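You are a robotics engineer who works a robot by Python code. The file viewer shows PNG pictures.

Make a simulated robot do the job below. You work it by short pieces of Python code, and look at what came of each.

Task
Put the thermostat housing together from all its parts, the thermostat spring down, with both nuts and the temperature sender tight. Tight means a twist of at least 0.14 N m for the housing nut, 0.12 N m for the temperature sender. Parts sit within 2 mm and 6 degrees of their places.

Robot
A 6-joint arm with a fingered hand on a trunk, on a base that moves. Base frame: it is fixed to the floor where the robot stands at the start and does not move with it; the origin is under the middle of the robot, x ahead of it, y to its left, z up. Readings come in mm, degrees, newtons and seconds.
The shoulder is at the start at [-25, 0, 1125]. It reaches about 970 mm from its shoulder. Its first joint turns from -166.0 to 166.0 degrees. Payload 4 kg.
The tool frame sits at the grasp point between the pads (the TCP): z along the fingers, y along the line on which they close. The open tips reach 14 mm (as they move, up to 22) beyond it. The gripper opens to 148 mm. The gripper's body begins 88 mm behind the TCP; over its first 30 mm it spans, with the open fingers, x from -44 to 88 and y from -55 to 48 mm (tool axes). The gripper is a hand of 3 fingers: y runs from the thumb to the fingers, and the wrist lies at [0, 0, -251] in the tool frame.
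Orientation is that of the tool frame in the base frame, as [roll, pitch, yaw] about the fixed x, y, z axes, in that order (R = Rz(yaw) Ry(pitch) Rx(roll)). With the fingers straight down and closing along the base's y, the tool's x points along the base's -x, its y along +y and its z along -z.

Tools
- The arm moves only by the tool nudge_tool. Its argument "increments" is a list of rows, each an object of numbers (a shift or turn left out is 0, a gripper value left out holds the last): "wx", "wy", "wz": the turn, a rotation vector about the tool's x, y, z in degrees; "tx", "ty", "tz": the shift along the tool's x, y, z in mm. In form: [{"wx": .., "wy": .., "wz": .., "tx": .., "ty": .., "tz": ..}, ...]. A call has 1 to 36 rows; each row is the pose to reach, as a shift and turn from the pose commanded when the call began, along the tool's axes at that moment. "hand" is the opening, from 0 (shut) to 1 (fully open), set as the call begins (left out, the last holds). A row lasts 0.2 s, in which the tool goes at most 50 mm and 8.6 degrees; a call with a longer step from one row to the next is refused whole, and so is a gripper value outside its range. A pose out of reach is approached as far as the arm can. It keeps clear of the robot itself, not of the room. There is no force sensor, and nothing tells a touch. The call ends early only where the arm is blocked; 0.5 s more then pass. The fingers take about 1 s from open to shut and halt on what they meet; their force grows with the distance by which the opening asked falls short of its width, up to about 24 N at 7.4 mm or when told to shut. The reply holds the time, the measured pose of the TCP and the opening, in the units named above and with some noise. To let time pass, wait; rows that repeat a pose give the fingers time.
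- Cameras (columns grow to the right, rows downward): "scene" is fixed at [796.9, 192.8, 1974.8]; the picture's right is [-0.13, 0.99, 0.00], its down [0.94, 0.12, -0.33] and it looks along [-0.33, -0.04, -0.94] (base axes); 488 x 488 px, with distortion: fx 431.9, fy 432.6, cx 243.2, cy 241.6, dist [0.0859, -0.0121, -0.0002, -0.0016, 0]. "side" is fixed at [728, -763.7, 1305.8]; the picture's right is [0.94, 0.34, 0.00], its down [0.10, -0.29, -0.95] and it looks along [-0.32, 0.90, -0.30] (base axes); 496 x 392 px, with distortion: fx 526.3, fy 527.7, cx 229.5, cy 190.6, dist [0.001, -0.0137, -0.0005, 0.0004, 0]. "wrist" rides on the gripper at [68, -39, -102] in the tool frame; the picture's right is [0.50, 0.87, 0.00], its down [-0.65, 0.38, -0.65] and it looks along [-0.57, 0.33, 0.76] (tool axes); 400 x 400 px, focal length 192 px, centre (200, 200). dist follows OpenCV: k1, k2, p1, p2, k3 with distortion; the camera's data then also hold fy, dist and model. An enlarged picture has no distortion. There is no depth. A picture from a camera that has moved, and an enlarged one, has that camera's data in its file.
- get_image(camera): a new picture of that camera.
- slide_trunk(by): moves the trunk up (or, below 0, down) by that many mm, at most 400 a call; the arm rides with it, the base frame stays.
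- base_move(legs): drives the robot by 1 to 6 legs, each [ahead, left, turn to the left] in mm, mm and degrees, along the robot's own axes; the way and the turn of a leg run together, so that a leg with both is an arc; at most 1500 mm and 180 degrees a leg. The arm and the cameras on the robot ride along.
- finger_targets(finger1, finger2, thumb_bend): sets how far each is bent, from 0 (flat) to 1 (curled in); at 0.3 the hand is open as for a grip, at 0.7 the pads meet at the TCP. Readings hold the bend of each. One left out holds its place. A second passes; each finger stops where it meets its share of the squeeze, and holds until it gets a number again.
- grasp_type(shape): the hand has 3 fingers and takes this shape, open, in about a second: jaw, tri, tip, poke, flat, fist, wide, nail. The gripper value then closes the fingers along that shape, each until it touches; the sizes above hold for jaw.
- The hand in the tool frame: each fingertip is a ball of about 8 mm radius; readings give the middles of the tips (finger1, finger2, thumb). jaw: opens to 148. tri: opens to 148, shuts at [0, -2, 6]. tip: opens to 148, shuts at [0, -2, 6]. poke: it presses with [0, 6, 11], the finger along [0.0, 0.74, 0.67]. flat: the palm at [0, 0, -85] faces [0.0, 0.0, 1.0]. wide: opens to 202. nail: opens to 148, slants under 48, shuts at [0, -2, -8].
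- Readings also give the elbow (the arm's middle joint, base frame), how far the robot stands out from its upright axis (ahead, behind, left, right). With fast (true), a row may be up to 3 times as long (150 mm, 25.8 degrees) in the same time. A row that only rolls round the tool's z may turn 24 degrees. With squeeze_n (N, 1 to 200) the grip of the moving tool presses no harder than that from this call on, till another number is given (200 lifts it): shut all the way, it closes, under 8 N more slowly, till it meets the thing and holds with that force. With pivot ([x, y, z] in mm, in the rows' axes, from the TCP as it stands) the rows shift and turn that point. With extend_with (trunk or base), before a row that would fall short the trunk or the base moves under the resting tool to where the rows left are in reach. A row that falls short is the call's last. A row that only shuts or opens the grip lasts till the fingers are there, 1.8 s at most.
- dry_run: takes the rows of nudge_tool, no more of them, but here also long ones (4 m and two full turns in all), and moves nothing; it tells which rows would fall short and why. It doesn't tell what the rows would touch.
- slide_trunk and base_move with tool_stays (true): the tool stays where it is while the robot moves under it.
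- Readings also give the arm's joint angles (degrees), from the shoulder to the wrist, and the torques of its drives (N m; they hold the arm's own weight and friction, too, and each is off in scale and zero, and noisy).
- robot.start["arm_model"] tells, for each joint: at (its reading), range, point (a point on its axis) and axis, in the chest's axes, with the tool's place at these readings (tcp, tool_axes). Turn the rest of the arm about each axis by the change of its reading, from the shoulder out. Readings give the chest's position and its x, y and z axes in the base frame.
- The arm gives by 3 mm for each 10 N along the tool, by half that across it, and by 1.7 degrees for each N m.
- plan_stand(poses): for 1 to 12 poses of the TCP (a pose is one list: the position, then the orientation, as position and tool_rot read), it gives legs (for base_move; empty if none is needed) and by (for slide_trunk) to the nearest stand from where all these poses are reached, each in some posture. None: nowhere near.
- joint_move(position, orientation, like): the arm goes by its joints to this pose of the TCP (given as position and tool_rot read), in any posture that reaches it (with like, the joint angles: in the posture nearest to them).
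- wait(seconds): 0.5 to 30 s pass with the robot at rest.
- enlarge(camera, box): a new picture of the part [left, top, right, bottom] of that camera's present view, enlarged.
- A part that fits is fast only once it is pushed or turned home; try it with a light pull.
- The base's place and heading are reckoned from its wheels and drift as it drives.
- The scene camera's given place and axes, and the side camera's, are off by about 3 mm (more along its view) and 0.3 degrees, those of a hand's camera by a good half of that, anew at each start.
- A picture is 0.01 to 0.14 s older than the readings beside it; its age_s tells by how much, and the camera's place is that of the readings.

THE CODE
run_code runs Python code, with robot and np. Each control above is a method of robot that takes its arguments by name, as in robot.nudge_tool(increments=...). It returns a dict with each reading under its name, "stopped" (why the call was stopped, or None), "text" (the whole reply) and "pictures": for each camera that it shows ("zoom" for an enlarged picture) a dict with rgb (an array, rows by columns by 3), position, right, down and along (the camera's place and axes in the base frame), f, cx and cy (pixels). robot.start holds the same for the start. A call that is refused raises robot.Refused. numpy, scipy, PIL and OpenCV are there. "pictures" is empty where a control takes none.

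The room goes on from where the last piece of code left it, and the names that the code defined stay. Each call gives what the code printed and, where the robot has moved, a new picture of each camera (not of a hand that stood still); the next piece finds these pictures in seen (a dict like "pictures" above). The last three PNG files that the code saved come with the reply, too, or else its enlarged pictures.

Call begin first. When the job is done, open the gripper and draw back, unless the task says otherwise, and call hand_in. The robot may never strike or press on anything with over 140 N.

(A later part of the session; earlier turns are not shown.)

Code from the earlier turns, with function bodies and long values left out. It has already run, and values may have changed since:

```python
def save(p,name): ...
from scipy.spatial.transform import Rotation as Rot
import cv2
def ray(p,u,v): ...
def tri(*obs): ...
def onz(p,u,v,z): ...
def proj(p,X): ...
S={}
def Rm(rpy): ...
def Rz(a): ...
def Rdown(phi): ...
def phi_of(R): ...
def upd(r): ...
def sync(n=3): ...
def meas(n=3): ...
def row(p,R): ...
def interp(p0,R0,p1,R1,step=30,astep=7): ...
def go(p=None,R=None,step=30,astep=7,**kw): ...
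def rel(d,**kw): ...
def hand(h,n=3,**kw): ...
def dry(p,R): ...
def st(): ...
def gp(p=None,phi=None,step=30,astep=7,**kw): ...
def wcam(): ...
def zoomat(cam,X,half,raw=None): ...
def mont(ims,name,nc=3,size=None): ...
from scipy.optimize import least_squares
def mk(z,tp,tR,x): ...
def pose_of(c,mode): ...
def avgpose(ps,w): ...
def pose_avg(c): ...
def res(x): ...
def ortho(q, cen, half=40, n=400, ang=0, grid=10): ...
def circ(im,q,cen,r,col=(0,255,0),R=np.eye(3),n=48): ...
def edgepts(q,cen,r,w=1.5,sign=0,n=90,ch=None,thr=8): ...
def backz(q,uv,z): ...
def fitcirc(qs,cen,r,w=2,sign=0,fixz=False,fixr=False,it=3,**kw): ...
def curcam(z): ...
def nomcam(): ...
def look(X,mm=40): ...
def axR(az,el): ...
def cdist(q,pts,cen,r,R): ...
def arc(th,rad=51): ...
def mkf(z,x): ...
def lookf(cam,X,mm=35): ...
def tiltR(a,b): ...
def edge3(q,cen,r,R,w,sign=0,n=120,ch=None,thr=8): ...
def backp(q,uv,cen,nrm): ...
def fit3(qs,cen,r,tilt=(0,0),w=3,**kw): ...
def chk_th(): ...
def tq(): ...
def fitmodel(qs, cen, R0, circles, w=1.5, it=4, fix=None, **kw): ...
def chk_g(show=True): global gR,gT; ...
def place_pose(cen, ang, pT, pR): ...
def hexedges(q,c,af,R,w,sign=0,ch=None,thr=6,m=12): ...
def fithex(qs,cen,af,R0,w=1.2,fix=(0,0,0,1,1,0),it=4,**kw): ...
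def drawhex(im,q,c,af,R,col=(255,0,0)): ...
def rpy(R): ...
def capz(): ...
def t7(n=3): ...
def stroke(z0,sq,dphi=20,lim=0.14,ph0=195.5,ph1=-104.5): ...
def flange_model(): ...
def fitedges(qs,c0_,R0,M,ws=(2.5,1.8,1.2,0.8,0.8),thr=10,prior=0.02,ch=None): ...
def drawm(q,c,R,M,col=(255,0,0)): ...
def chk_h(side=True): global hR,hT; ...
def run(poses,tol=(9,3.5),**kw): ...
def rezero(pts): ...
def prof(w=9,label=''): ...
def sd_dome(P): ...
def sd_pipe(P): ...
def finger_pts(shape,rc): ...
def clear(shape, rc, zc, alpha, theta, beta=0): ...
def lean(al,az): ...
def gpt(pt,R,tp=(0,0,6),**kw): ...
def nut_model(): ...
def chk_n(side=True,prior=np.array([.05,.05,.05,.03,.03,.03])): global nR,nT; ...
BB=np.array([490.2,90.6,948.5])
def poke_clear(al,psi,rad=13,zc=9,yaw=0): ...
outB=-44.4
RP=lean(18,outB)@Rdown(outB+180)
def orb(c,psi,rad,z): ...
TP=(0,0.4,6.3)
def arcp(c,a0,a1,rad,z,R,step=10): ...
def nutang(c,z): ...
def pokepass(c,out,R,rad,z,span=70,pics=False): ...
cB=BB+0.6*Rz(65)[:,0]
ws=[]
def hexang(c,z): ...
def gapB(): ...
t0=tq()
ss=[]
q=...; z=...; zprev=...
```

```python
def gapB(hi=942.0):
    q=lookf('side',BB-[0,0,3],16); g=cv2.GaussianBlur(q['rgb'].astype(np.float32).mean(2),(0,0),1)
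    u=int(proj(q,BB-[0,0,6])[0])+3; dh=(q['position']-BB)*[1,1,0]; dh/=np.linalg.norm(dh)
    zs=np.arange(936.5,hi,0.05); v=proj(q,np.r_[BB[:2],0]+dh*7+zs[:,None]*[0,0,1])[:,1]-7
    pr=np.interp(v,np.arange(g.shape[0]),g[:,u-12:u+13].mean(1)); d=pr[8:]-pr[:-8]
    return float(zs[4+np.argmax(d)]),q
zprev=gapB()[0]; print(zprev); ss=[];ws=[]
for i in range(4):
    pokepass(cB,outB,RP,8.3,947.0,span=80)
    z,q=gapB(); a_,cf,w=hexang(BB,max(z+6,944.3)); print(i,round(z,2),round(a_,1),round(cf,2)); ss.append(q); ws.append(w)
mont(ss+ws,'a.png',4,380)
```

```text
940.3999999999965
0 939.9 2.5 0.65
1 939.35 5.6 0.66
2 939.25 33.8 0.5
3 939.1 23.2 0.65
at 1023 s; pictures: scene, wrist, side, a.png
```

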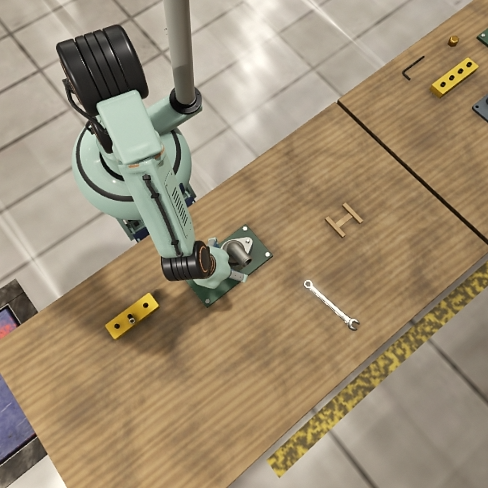

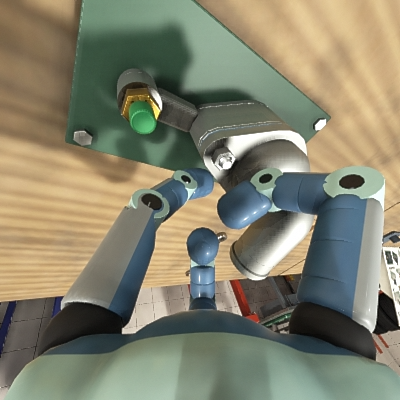

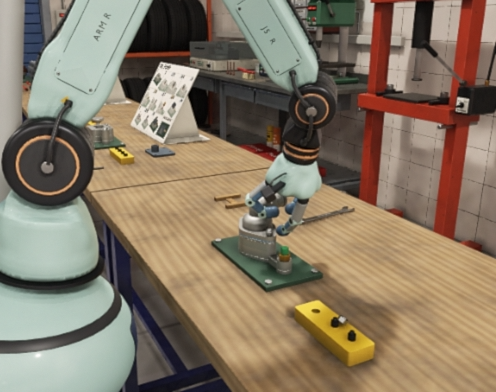

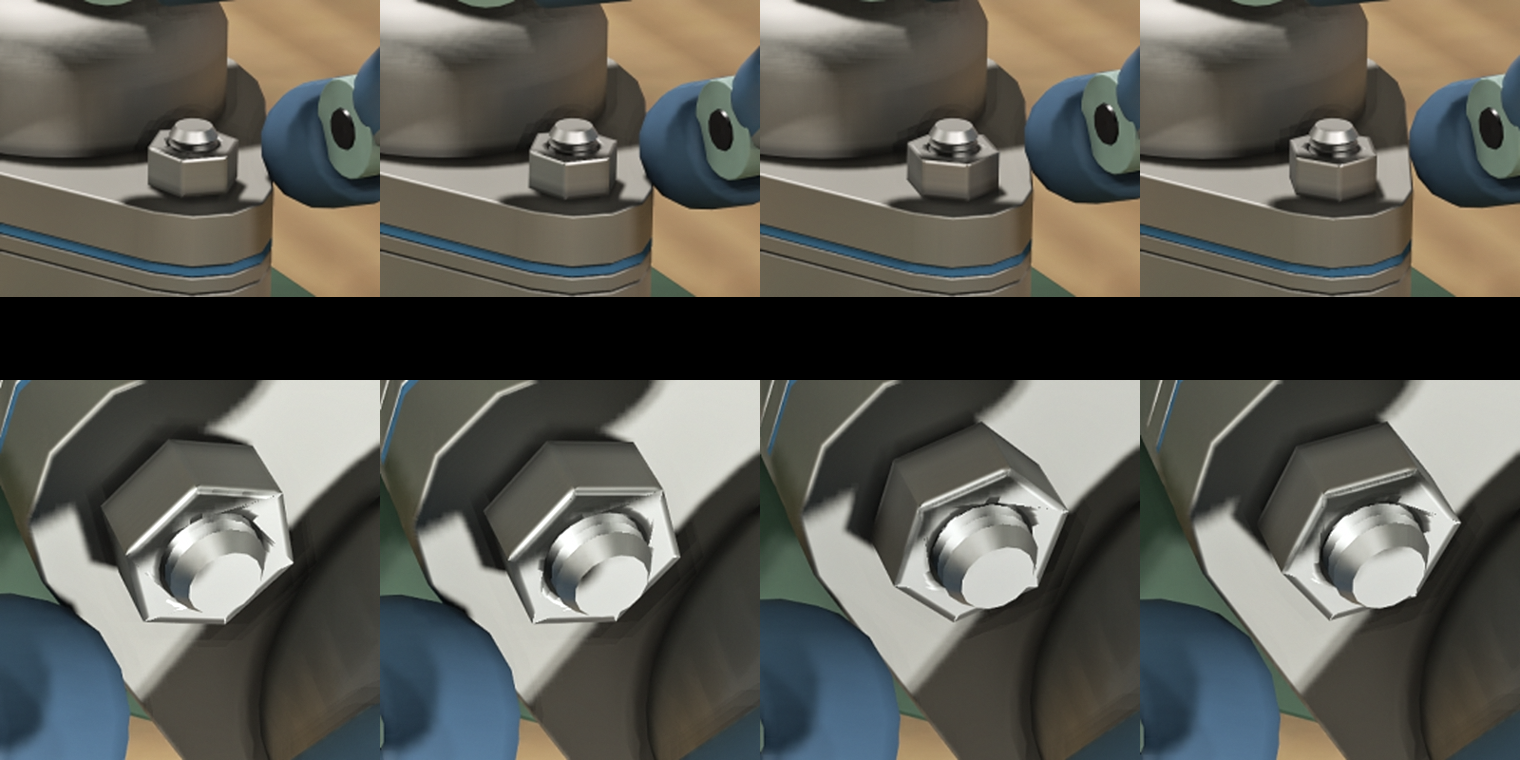

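```python
ss=[];ws=[]
for i in range(2):
    pokepass(cB,outB,RP,8.0,945.6,span=70,pics=(i==0))
    z,q=gapB(); a_,cf,w=hexang(BB,944.5); print(i,round(z,2),round(a_,1),round(cf,2)); ss.append(q); ws.append(w)
mont(ss+ws,'a.png',2,500)
```

```text
STOPPED None 10.426328467988895 0.6004644290762509
Traceback (most recent call last):
  File "code86", line 6, in pokepass
    gpt(orb(c,out+span,rad,z),R,tp=TP,step=2)
    ~~~^^^^^^^^^^^^^^^^^^^^^^^^^^^^^^^^^^^^^^
  File "code79", line 3, in gpt
    def gpt(pt,R,tp=(0,0,6),**kw): return go(np.array(pt)-R@np.array(tp,float),R,**kw)
                                          ~~^^^^^^^^^^^^^^^^^^^^^^^^^^^^^^^^^^^^^^^^^^
  File "code9", line 39, in go
    return run(interp(S['p'],S['R'],p,R,step,astep),**kw)
  File "code76", line 14, in run
    raise RuntimeError(r['text'])
RuntimeError: time_s: 1024.9
position: [508.0, 98.5, 953.2]
tool_rot: [162.2, 0.4, -134.8]
opening: 0.0
shape: poke
bend: [0.78, 0.78, 0.89]
fingertips: [[16.0, 9.7, -32.2], [-16.8, 10.0, -33.4], [0.9, -1.2, 6.6]]
joint angles: [12.1, 13.0, 0.0, 126.8, 30.1, 40.5, -127.5]
joint torques: [-1.56, -8.83, -0.2, 4.67, -1.32, 4.04, 0.04]
elbow: [370.9, -67.5, 1460.9]
joints allow a turn about the tool's z of: [300.0, -40.0]
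trunk travel left (down, up): [-275.0, 42.0]
robot x, y, heading: [250.1, -148.8, 44.2]
stands out: [428.0, 277.0, 331.0, 260.0]
chest position: [215.0, -185.6, 1128.9]
chest axes: [[0.7087, 0.6926, -0.1344], [-0.6989, 0.7152, 0.0002], [0.0963, 0.0938, 0.9909]]
at 1025 s; pictures: scene, wrist, side
```

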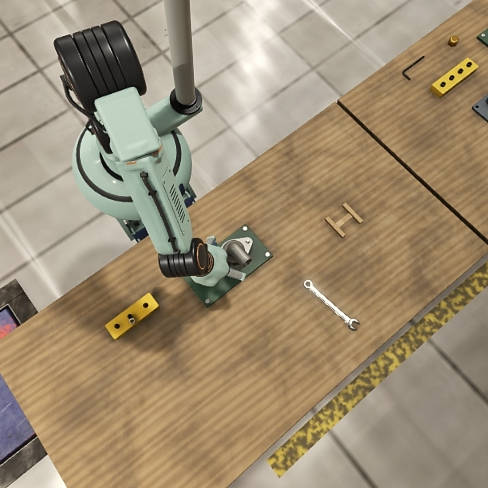

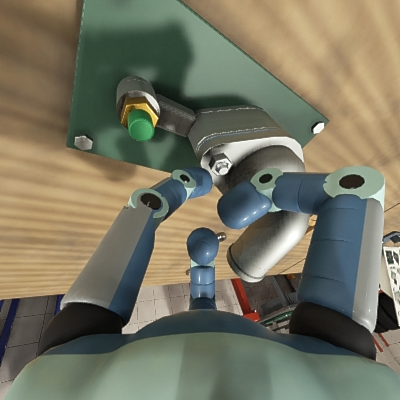

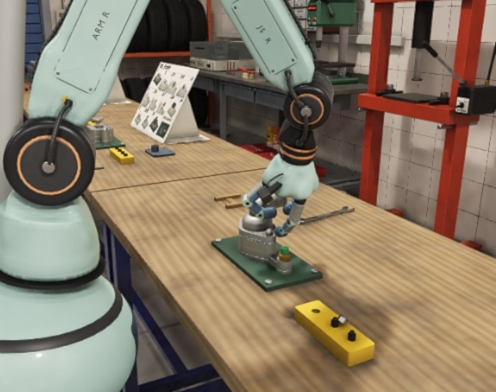

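```python
gpt(orb(cB,outB+70,21,949),RP,tp=TP,step=4); gpt(orb(cB,outB+70,19,952),RP,tp=TP,step=4); st()
gpt(orb(cB,outB+80,16.5,952),RP,tp=TP,step=2); gpt(orb(cB,outB+80,16.5,951),RP,tp=TP); t0=tq()
for z in np.arange(950.3,945.5,-0.7):
    gpt(orb(cB,outB+80,16.5,z),RP,tp=TP); dt=tq()-t0; print(round(z,1),S['pm']-S['p'],dt)
    if dt[1]+dt[3]>2.2: break
mont([lookf('side',BB-[0,0,3],24),look(BB,20)],'a.png',2,560)
gpt(orb(cB,outB+80,19,950),RP,tp=TP,step=2)
```

```text
pos [510.1  98.6 957.5] err [ 0.85  0.87 -0.37] rerr [-0.28  0.14  0.1 ] phi 135.6 open 0.0 tips [[16.0, 9.7, -32.2], [-16.8, 10.0, -33.4], [-0.3, 0.4, 5.7]] q [12.4, 13.4, 0.0, 125.1, 28.8, 42.5, -126.4]
950.3 [1.87 1.98 1.33] [-0.19 -0.17  0.    0.32  0.   -0.07  0.02]
949.6 [1.17 1.28 0.43] [ 0.03 -0.24  0.04  0.23  0.02 -0.04 -0.01]
948.9 [1.17 1.18 1.13] [-0.05 -0.56  0.   -0.03 -0.05 -0.03  0.05]
948.2 [0.77 1.08 0.83] [-0.1  -0.33 -0.08  0.26  0.    0.05  0.02]
947.5 [2.37 0.88 0.63] [ 0.03  0.23  0.05  0.48 -0.02  0.    0.01]
946.8 [0.67 0.58 0.73] [-0.45  0.36  0.12  0.49 -0.03 -0.01  0.05]
946.1 [0.87 0.48 1.13] [-0.12  0.65  0.02  0.75  0.01  0.03  0.02]
at 1032 s; pictures: scene, wrist, side, a.png
```

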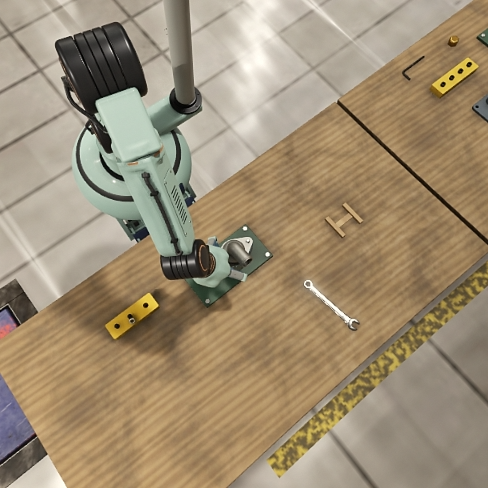

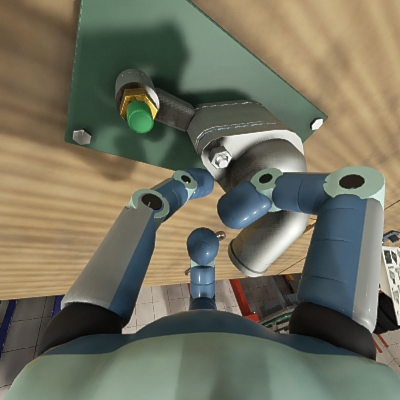

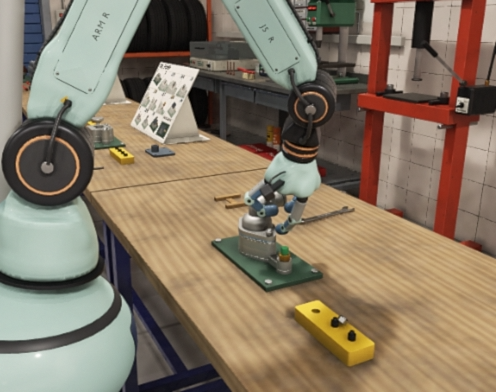

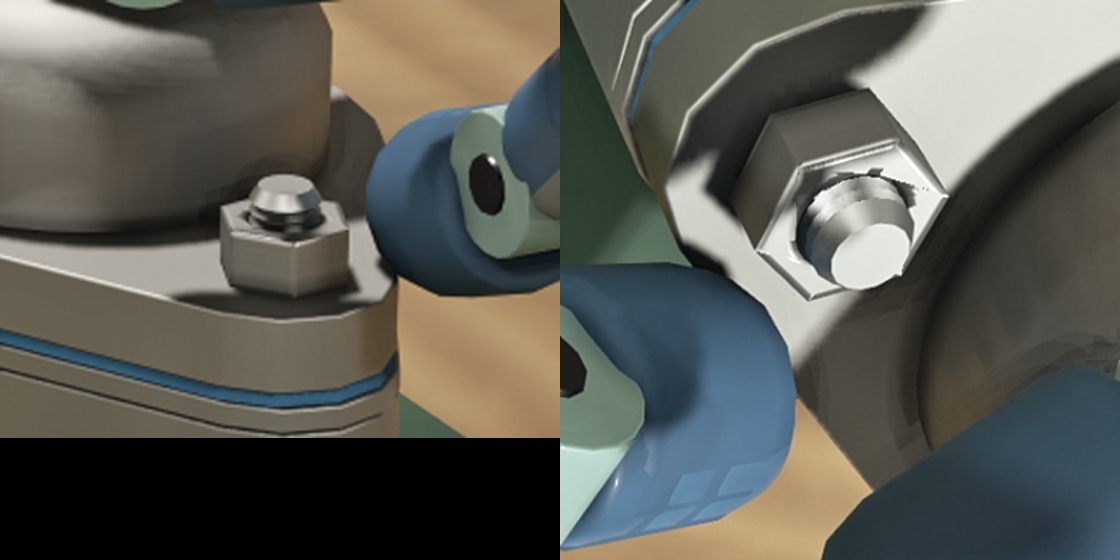

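```python
gpt(orb(cB,outB,30,965),RP,tp=TP,step=5); gpt(orb(cB,outB,60,1010),RP,tp=TP,step=12)
go([600,-40,1010],Rdown(135.6)); S['phi']=135.6; upd(robot.grasp_type(shape='jaw'))
N2=np.array([651,-104.5,907.]); gp([N2[0],N2[1],960])
V2=[]
for ph in [135,45,-45,-135]:
    gp(phi=ph); V2.append(look(N2+[-3,-2,0],17))
mont(V2+[lookf('side',N2,16)],'a.png',3,500)
```

```text
at 1048 s; pictures: scene, wrist, side, a.png
```

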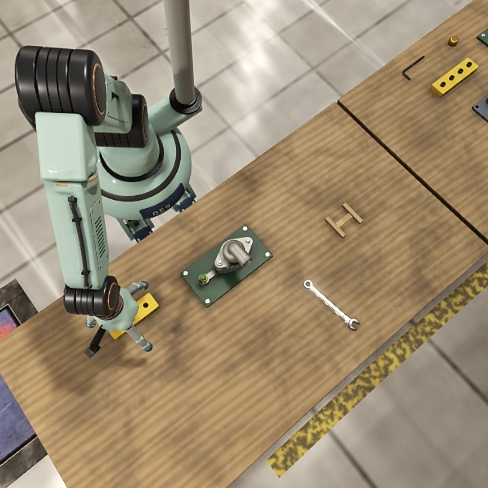

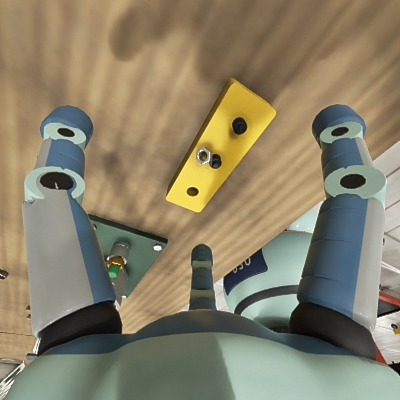

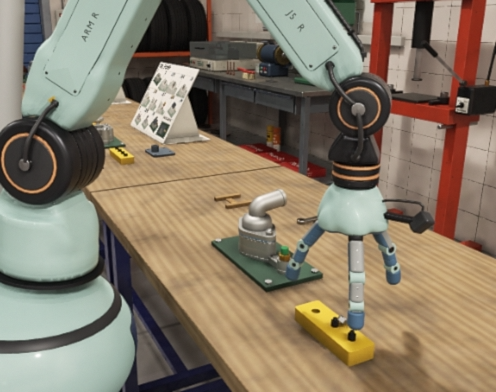

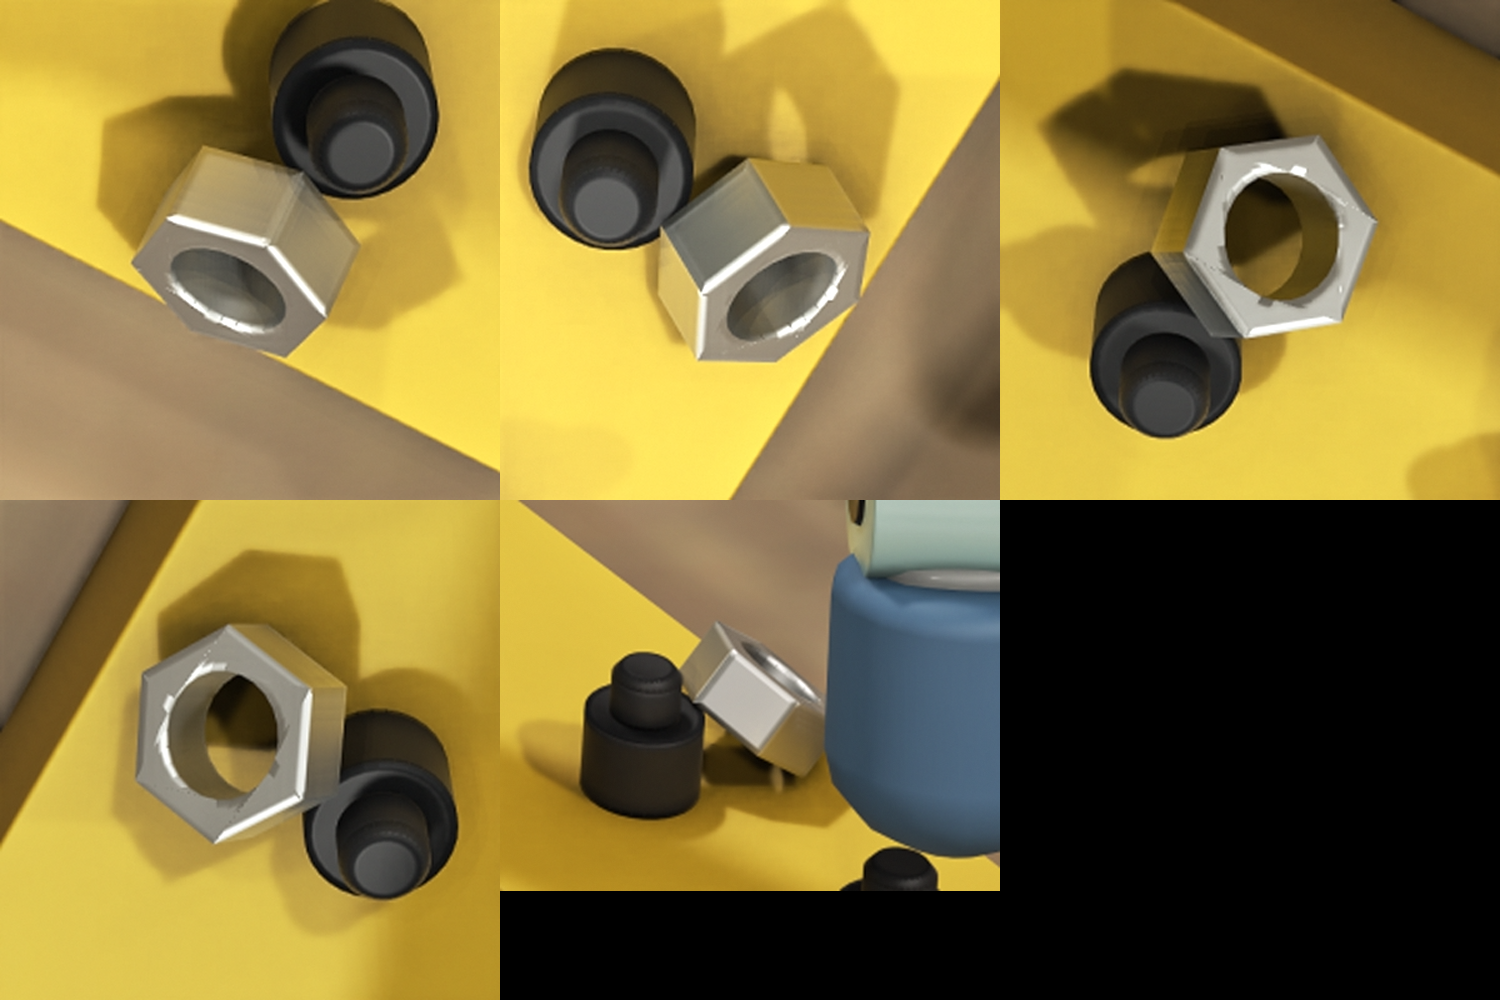

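```python
cs=[[(167,218),(268,244),(327,317),(286,357),(190,335),(132,263)],[(203,291),(287,224),(368,231),(358,299),(276,362),(197,359)],
[(222,146),(319,136),(378,221),(341,320),(247,337),(186,256)],[(230,125),(306,186),(302,295),(217,343),(137,283),(143,173)]]
HX=np.array([Rz(30+60*k_)[:,0]*7.3 for k_ in range(6)])
def f(x):
    R=Rot.from_rotvec(np.radians(x[3:])).as_matrix(); o=[]
    for q,c in zip(V2,cs):
        uv=proj(q,x[:3]+HX@R.T); d=np.array(c)[:,None]*.8-uv[None]; j=np.linalg.norm(d,axis=2).argmin(1); o+=list(d[np.arange(6),j].ravel())
    return np.array(o)
best=min((least_squares(f,np.r_[N2,np.degrees(Rot.from_matrix(lean(35,40)@Rz(a_)).as_rotvec())]) for a_ in (0,15,30,45)),key=lambda s:s.cost)
n2c=best.x[:3]; n2R=Rot.from_rotvec(np.radians(best.x[3:])).as_matrix(); print(n2c,np.sqrt(np.mean(best.fun**2)),'tilt',np.degrees(np.arccos(n2R[2,2])),'az',np.degrees(np.arctan2(n2R[1,2],n2R[0,2])))
print('top corners',n2c+HX@n2R.T); print('bottom corners',n2c+HX@n2R.T-6.5*n2R[:,2])
PG2,e=tri((V2[0],358*.8,151*.8),(V2[1],106*.8,205*.8),(V2[2],163*.8,404*.8),(V2[3],384*.8,366*.8)); print(PG2,e)
print([onz(V2[0],u*.8,v*.8,900.6) for u,v in ((0,220),(499,472))],[onz(V2[3],u*.8,v*.8,900.6) for u,v in ((200,3),(2,335))])
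```

```text
[ 651.52 -104.36  910.23] 3.147511428620849 tilt 35.40344202434682 az 33.55484116871189
top corners [[ 655.38  -99.73  906.12]
 [ 649.04  -97.6   909.03]
 [ 645.17 -102.23  913.14]
 [ 647.65 -108.99  914.34]
 [ 653.99 -111.13  911.42]
 [ 657.86 -106.5   907.31]]
bottom corners [[ 652.25 -101.81  900.82]
 [ 645.9   -99.68  903.74]
 [ 642.04 -104.31  907.85]
 [ 644.51 -111.07  909.04]
 [ 650.85 -113.21  906.12]
 [ 654.72 -108.58  902.01]]
[ 640.33 -113.28  913.53] [0.45, 0.19, 0.18, 0.27]
[array([ 666.64, -108.97,  900.6 ]), array([635.77, -78.73, 900.6 ])] [array([ 664.27, -106.25,  900.6 ]), array([643.19, -84.92, 900.6 ])]
at 1048 s; pictures: none, as the robot has not moved
```

```python
U=Rz(135.5)[:,0]; V=Rz(45.5)[:,0]; P2=np.r_[PG2[:2],0]
def uv_(u,v,z): return P2+u*U+v*V+[0,0,z]
gp([660,-110,975],160); upd(robot.grasp_type(shape='poke')); meas(2)
RK=Rdown(160)
gpt(uv_(-21,15.5,930),RK,tp=TP,step=8); gpt(uv_(-21,15.5,913),RK,tp=TP,step=4); t0=tq()
for z in (912,911.2): gpt(uv_(-21,15.5,z),RK,tp=TP); print(z,tq()-t0)
ims=[look(N2,24)]; sds=[lookf('side',N2,20)]
for u in (-14,-10,-6,-2):
    gpt(uv_(u,15.5,911.2),RK,tp=TP,step=1); print(u,tq()-t0); ims.append(look(N2+(u+14)*U,24)); sds.append(lookf('side',N2,20))
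mont(ims,'a.png',3); mont(sds,'b.png',3,400)
```

```text
912 [ 0.26  0.3   0.04  0.05  0.04  0.01 -0.02]
911.2 [ 0.31  0.11 -0.07  0.01  0.04  0.21 -0.01]
-14 [-0.02 -0.05 -0.22  0.    0.03  0.02  0.01]
-10 [ 0.12  0.07  0.15 -0.12 -0.02  0.09  0.05]
-6 [ 0.68  0.18 -0.08 -0.33  0.05  0.16 -0.06]
-2 [0.2  0.46 0.06 0.05 0.   0.03 0.  ]
at 1069 s; pictures: scene, wrist, side, a.png, b.png
```

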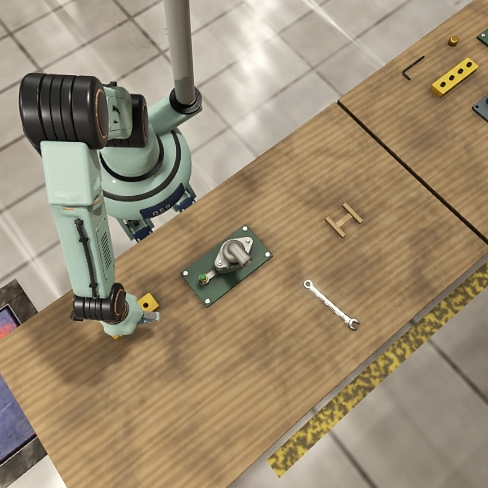

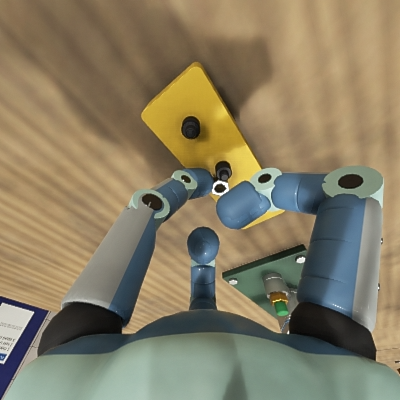

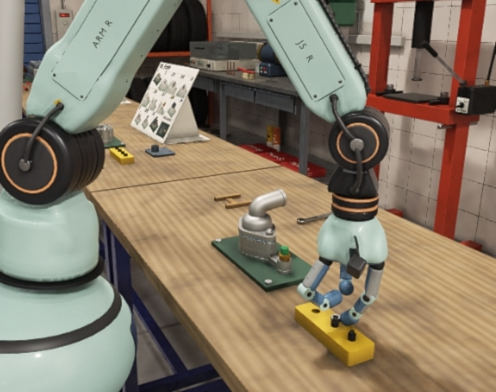

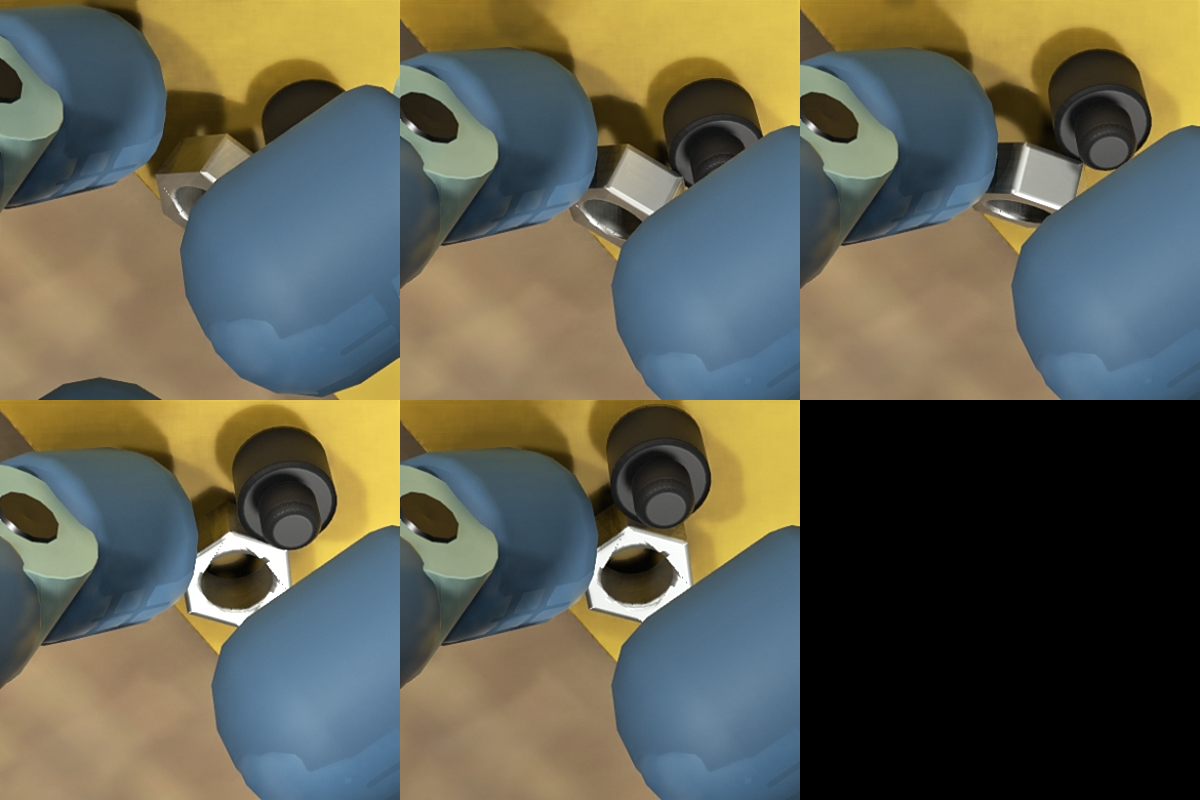

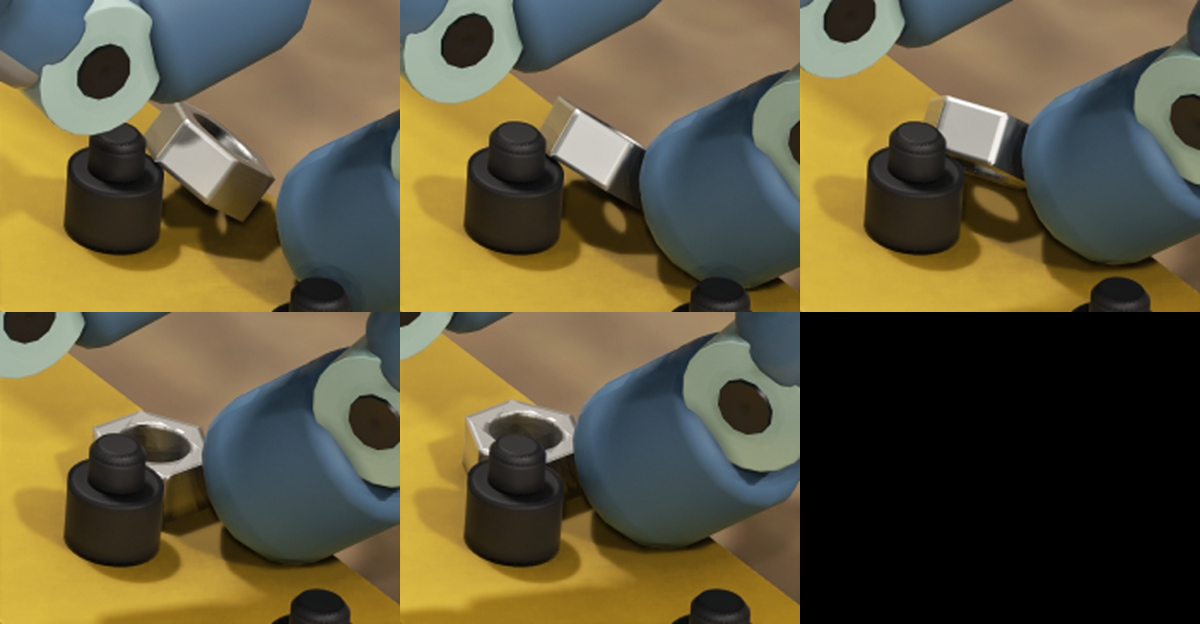

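```python
gpt(uv_(3,15.5,911.0),RK,tp=TP,step=1); gpt(uv_(9,14.5,911.0),RK,tp=TP,step=1)
gpt(uv_(6,16.5,913),RK,tp=TP,step=2); gpt(uv_(6,16.5,955),RK,tp=TP,step=8); upd(robot.grasp_type(shape='jaw'))
X=uv_(20,8,907); gp([X[0],X[1],960],135)
V3=[]
for ph in [135,45,-45]:
    gp(phi=ph); V3.append(look(X,18))
mont([ortho(q,X,16,400,0,4) for q in V3],'a.png',3); print(X)
```

```text
[631.68 -93.56 907.  ]
at 1083 s; pictures: scene, wrist, side, a.png
```

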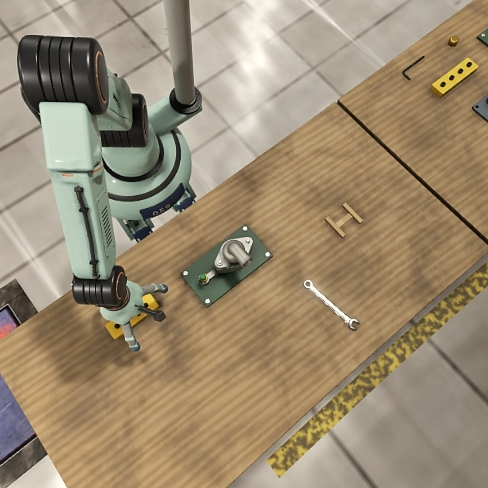

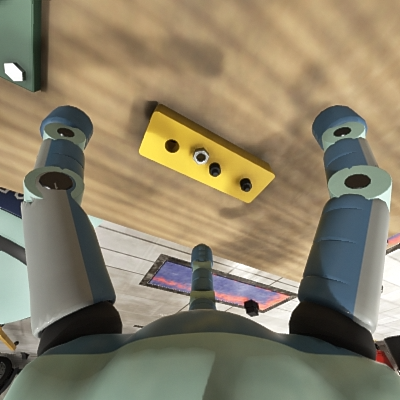

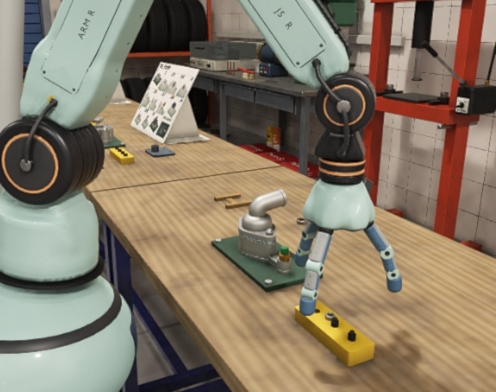

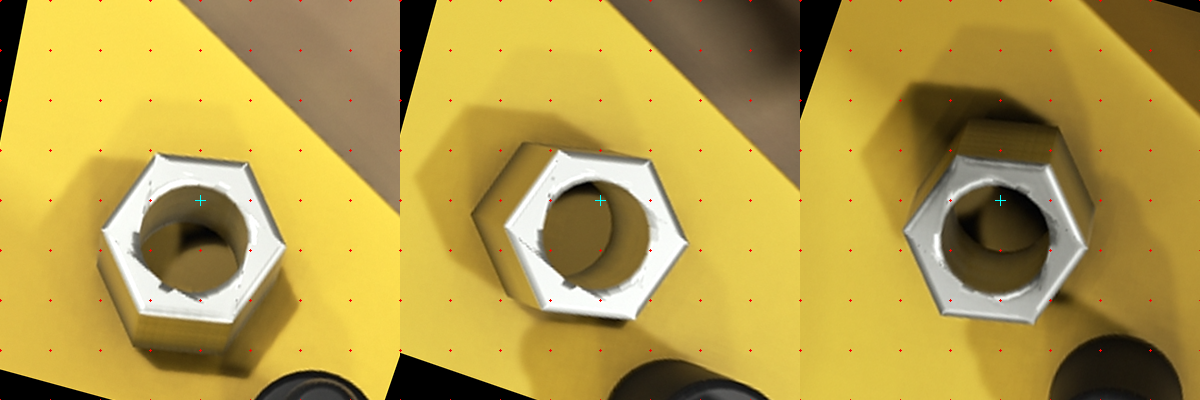

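```python
n2c,n2R,e,n=fithex(V3,[631.3,-96.6,907],12.7,Rz(25),w=1.0,sign=-1,ch=[0,0,1]); print(n2c,rpy(n2R),e,n)
gp([n2c[0]-0.3,n2c[1],950],66); upd(robot.grasp_type(shape='nail')); hand(0.155,n=8,squeeze_n=5)
gp([n2c[0]-0.3,n2c[1],918],step=6); t0=tq()
for z in (914,911,908,906,904.5,903.5,902.7,902,901.3,900.6):
    gp([n2c[0]-0.3,n2c[1],z]); dt=tq()-t0; print(z,S['pm']-S['p'],dt)
    if dt[1]+dt[3]>1.5: break
mont([look(n2c,24),lookf('side',n2c,26)],'a.png',2,560)
```

```text
[631.28 -96.74 906.73] [ 0.    0.   24.13] 0.09422691384557202 216
914 [ 1.52  1.44 -1.  ] [ 0.39  0.12  0.1  -0.05  0.12  0.02 -0.08]
911 [1.02 1.44 0.  ] [ 0.31 -0.32  0.03  0.04  0.11  0.07 -0.05]
908 [1.42 0.44 0.5 ] [ 0.24 -0.29  0.28  0.22  0.12  0.06 -0.08]
906 [0.92 1.34 1.  ] [ 0.28  0.13  0.25 -0.09  0.12  0.02 -0.04]
904.5 [ 1.02  1.94 -0.2 ] [ 0.2  -0.28  0.12  0.22  0.09  0.02 -0.06]
903.5 [ 0.82  2.24 -0.3 ] [ 0.29 -0.27 -0.02  0.12  0.1   0.04 -0.04]
902.7 [ 1.52  2.24 -0.6 ] [ 0.2  -0.22  0.2   0.14  0.1   0.05 -0.05]
902 [1.42 2.24 0.1 ] [ 0.27 -0.75  0.08  0.03  0.07  0.09 -0.02]
901.3 [1.22 1.24 0.4 ] [ 0.42 -0.37  0.13  0.33  0.08  0.18 -0.07]
900.6 [1.22 1.24 0.9 ] [ 0.27  1.3   0.01  0.39  0.09  0.05 -0.07]
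at 1098 s; pictures: scene, wrist, side, a.png
```

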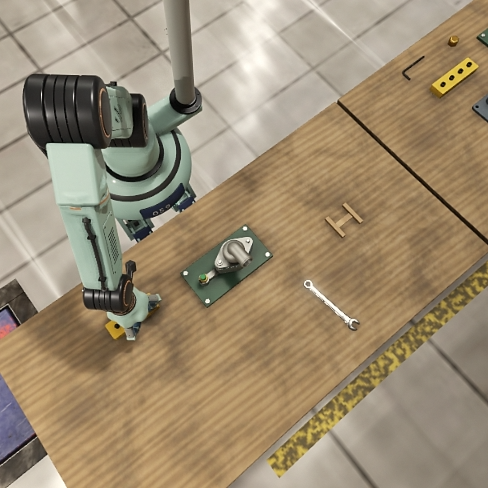

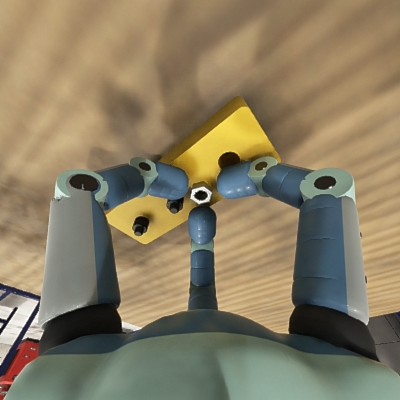

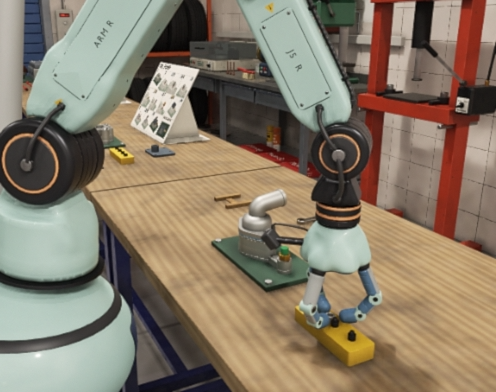

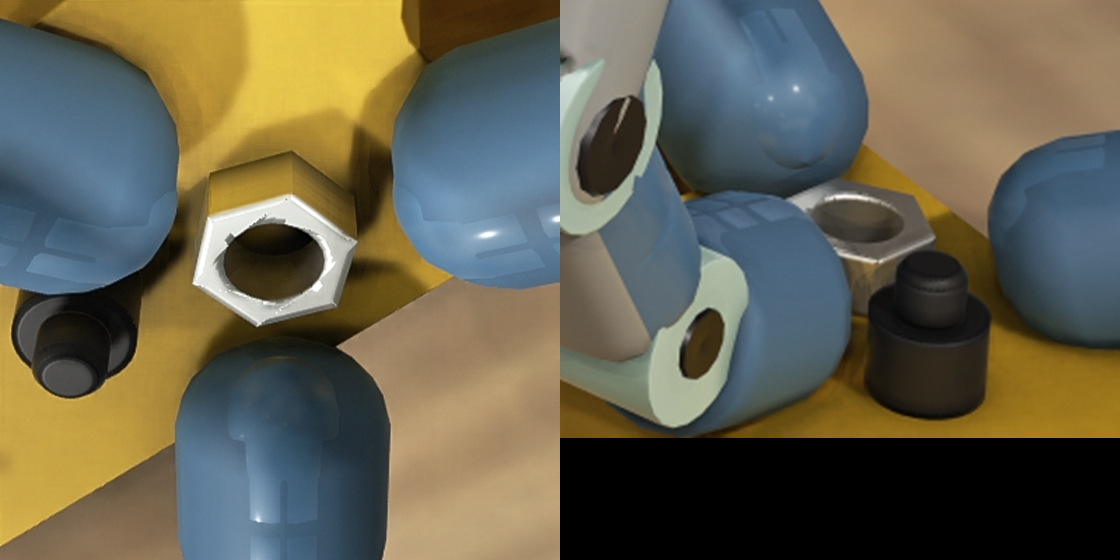

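```python
rel([0,0,1.0]); rel([0.1,-0.8,0]); rel([0,0,-0.9])
hand(0.0,n=5,squeeze_n=5); st()
a=look(n2c,20); b=lookf('side',n2c,26)
rel([0,0,4.5],step=2.5); st()
c=look(n2c+[0,0,4],20); d=lookf('side',n2c,26)
mont([a,b,c,d],'a.png',2,520)
```

```text
pos [631.8 -95.6 900.8] err [0.72 1.94 0.1 ] rerr [-0.19  0.3   0.  ] phi 66.0 open 10.5 tips [[11.3, 7.0, -8.2], [-11.0, 5.3, -9.2], [-0.2, -12.3, -9.2]] q [34.9, 21.5, 0.0, 124.0, 8.8, 28.8, -64.1]
pos [633.5 -94.8 906. ] err [2.42 2.74 0.8 ] rerr [-0.19  0.3   0.  ] phi 66.0 open 10.0 tips [[10.8, 5.4, -7.7], [-11.0, 5.3, -9.2], [-0.2, -12.3, -9.2]] q [34.9, 21.1, 0.0, 123.8, 8.7, 29.4, -63.9]
at 1101 s; pictures: scene, wrist, side, a.png
```

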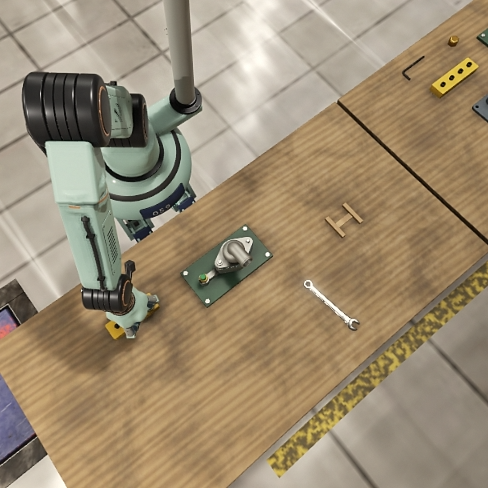

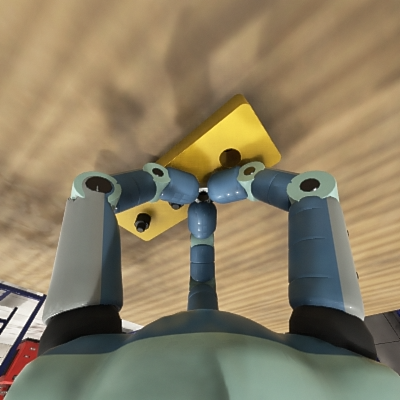

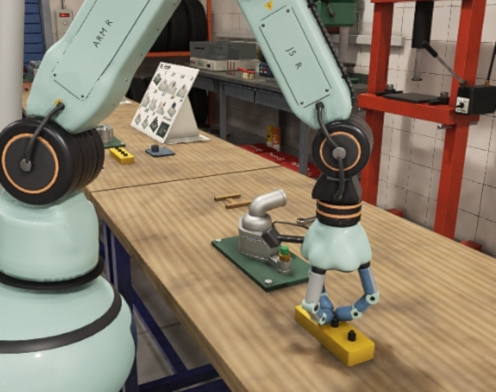

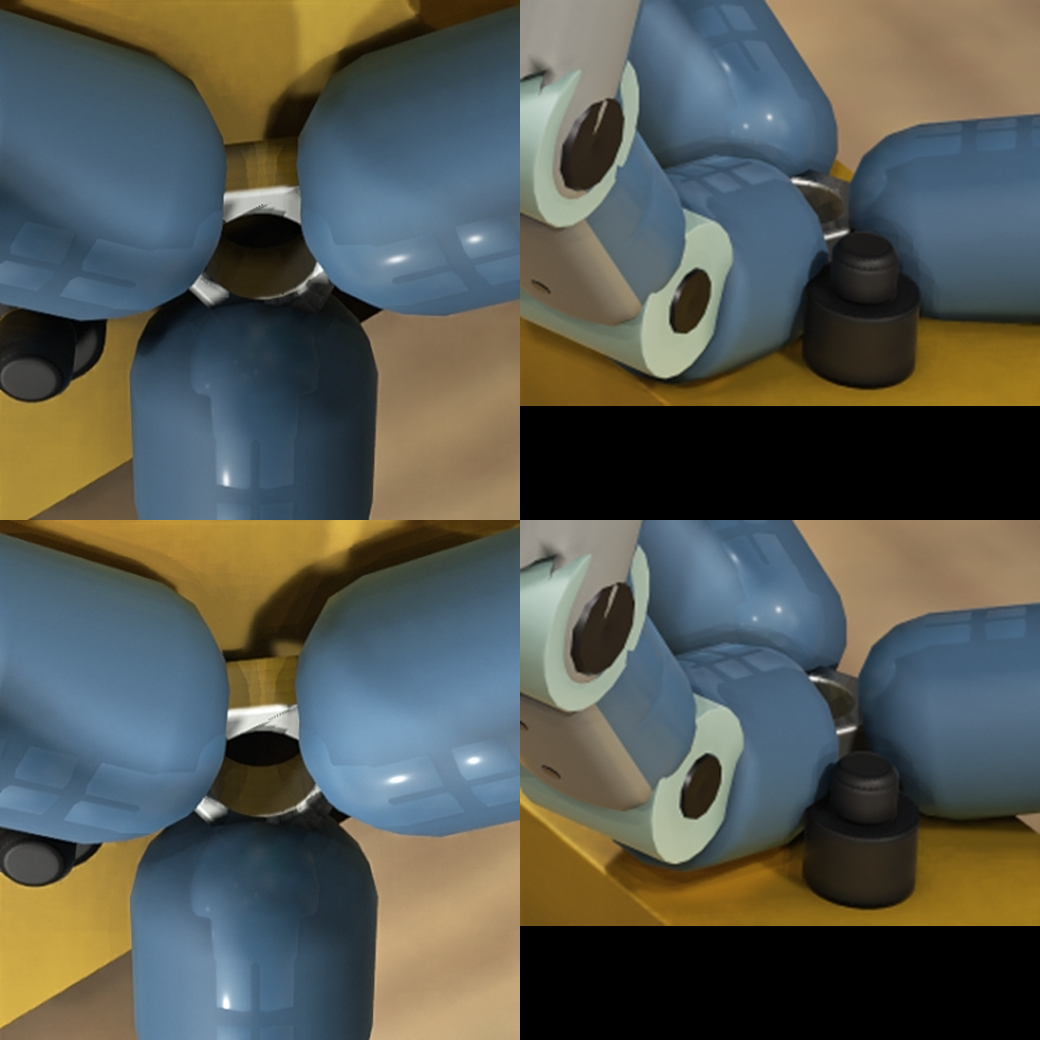

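```python
gp(np.r_[S['p'][:2],917],step=6); gp([640.15,-114.05,917],step=6); gp([640.15,-114.05,914.8],step=3); st()
X=np.r_[PG2[:2],916]
a=look(X,16); im=a['rgb'].copy(); circ(im,a,PG2,2.3,n=16); circ(im,a,a['ap']+[0,0,6],4.4,(255,0,0),n=24)
mont([im,lookf('side',X,22)],'a.png',2,560)
```

```text
pos [ 640.8 -113.1  914.5] err [ 0.65  0.95 -0.3 ] rerr [-0.19  0.3   0.  ] phi 66.0 open 9.1 tips [[10.5, 6.1, -8.8], [-9.8, 5.5, -9.1], [0.3, -11.4, -9.2]] q [37.6, 20.5, 0.0, 122.6, 8.7, 31.5, -66.5]
at 1103 s; pictures: scene, wrist, side, a.png
```

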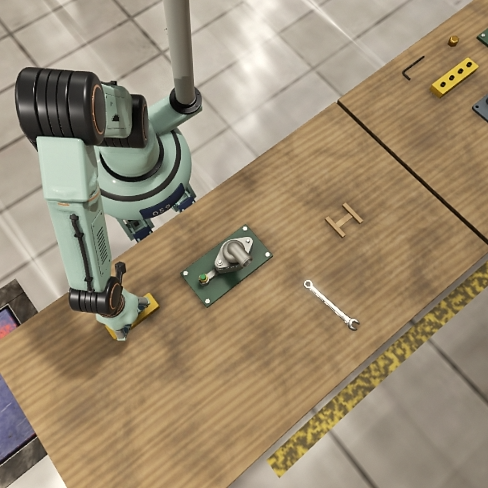

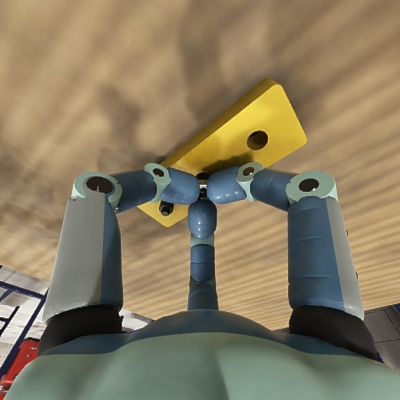

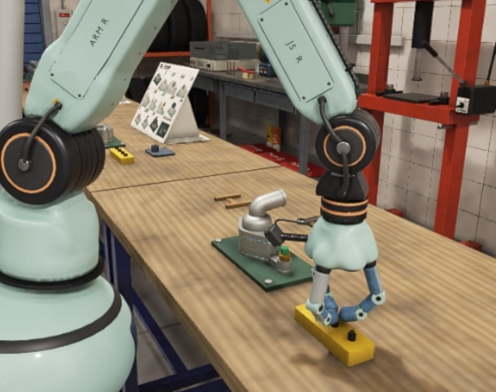

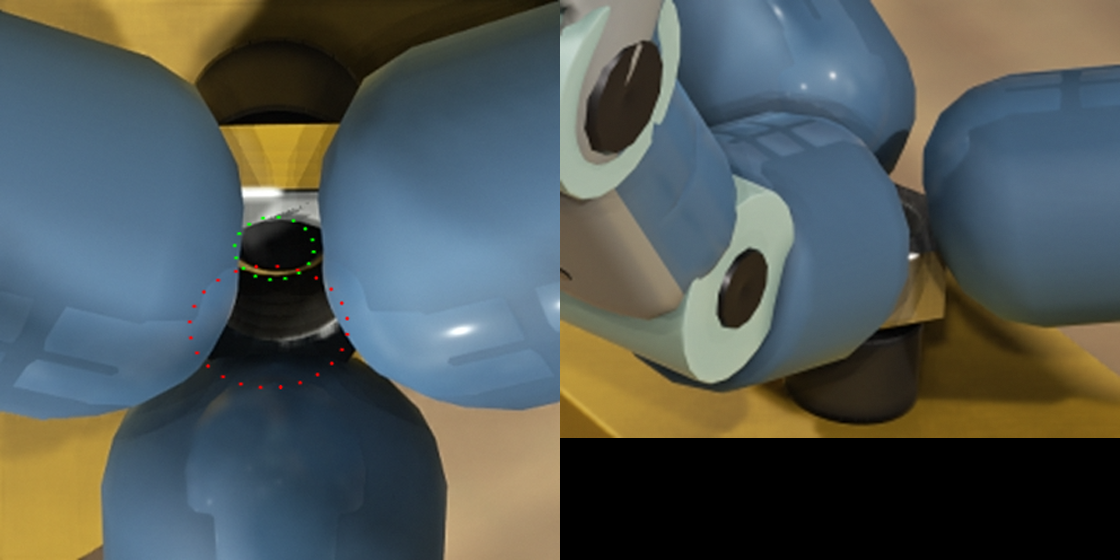

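```python
rel([0,0,-2.2],step=2.2); hand(0.155,n=5); st()
rel([0,0,40],step=6); upd(robot.grasp_type(shape='jaw')); gp([640.3,-113.3,962])
X=np.r_[PG2[:2],913.8]; V4=[]
for ph in [66,156,-24]:
    gp(phi=ph); V4.append(look(X,14))
mont([ortho(q,X,12,400,0,4) for q in V4]+[lookf('side',X,16)],'a.png',4,380)
```

```text
pos [ 642.  -113.3  912.8] err [1.85 0.75 0.2 ] rerr [-0.19  0.3   0.  ] phi 66.0 open 22.4 tips [[16.3, 9.0, -8.4], [-16.8, 9.7, -7.9], [-0.1, -18.6, -8.0]] q [37.6, 20.8, 0.0, 122.6, 8.8, 31.1, -66.5]
at 1118 s; pictures: scene, wrist, side, a.png
```

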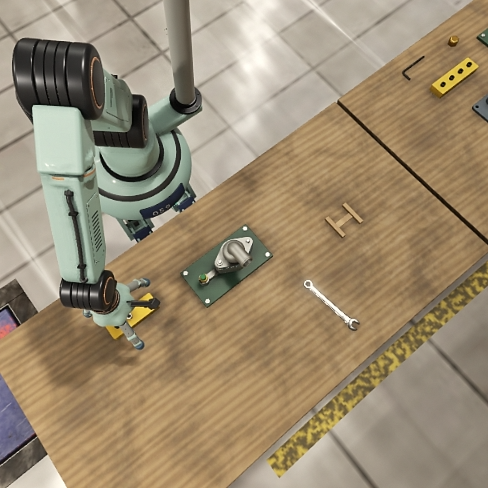

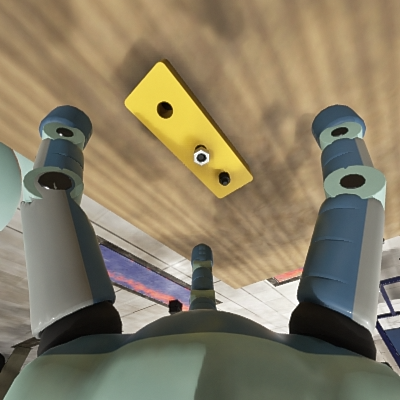

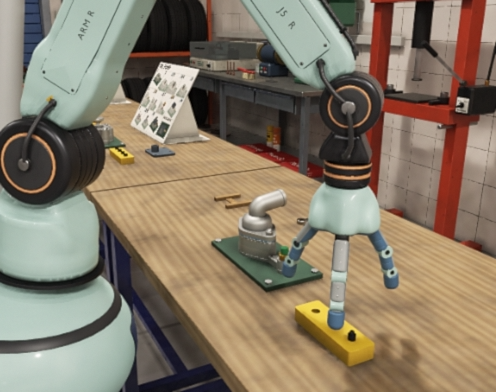

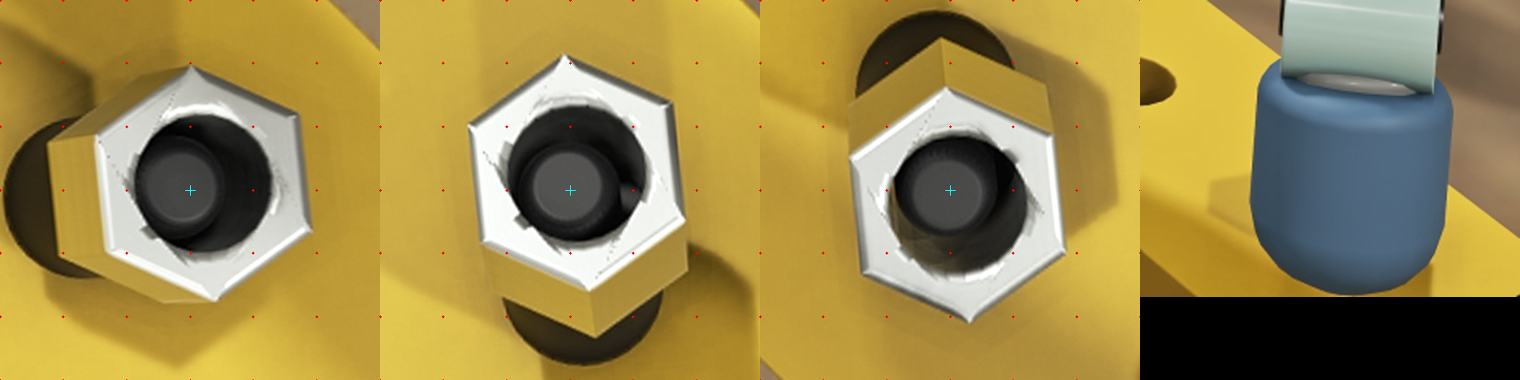

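```python
n2c,n2R,e,n=fithex(V4,[640.7,-113.2,914.3],12.7,Rz(6),w=1.2,sign=-1,ch=[0,0,1]); print(n2c,rpy(n2R),e,n)
n2c[2]=913.9
gp(phi=66); hand(0.15,n=8)
RL=lean(4.5,124)@Rdown(66); off=np.array([-0.2,-0.7,0])
gpt(n2c+off+[0,0,20],RL,step=8); gpt(n2c+off+[0,0,1],RL,step=4); t0=tq()
for dz in (-0.2,-1.0,-1.8,-2.5,-3.2,-3.9,-4.6):
    gpt(n2c+off+[0,0,dz],RL); dt=tq()-t0; print(dz,S['pm']-S['p'],dt)
    if dt[1]+dt[3]>1.7: rel([0,0,0.5]); break
mont([look(n2c,22),lookf('side',n2c,24)],'a.png',2,520)
```

```text
[ 640.62 -113.26  915.05] [-0.   -0.    6.29] 0.2064740677029624 216
-0.2 [ 1.45  1.37 -0.18] [ 0.19  0.51 -0.04 -0.27  0.07  0.14 -0.02]
-1.0 [1.35 2.27 0.52] [-0.15  0.23 -0.19  0.03 -0.03  0.01  0.02]
-1.8 [1.25 2.27 1.42] [ 0.3  -0.17 -0.08 -0.1   0.01  0.06  0.02]
-2.5 [1.55 1.67 1.42] [ 0.13  0.13 -0.09  0.15  0.02  0.14 -0.02]
-3.2 [1.45 1.77 2.02] [-0.14  1.7  -0.2   0.25 -0.02 -0.1  -0.05]
at 1130 s; pictures: scene, wrist, side, a.png
```

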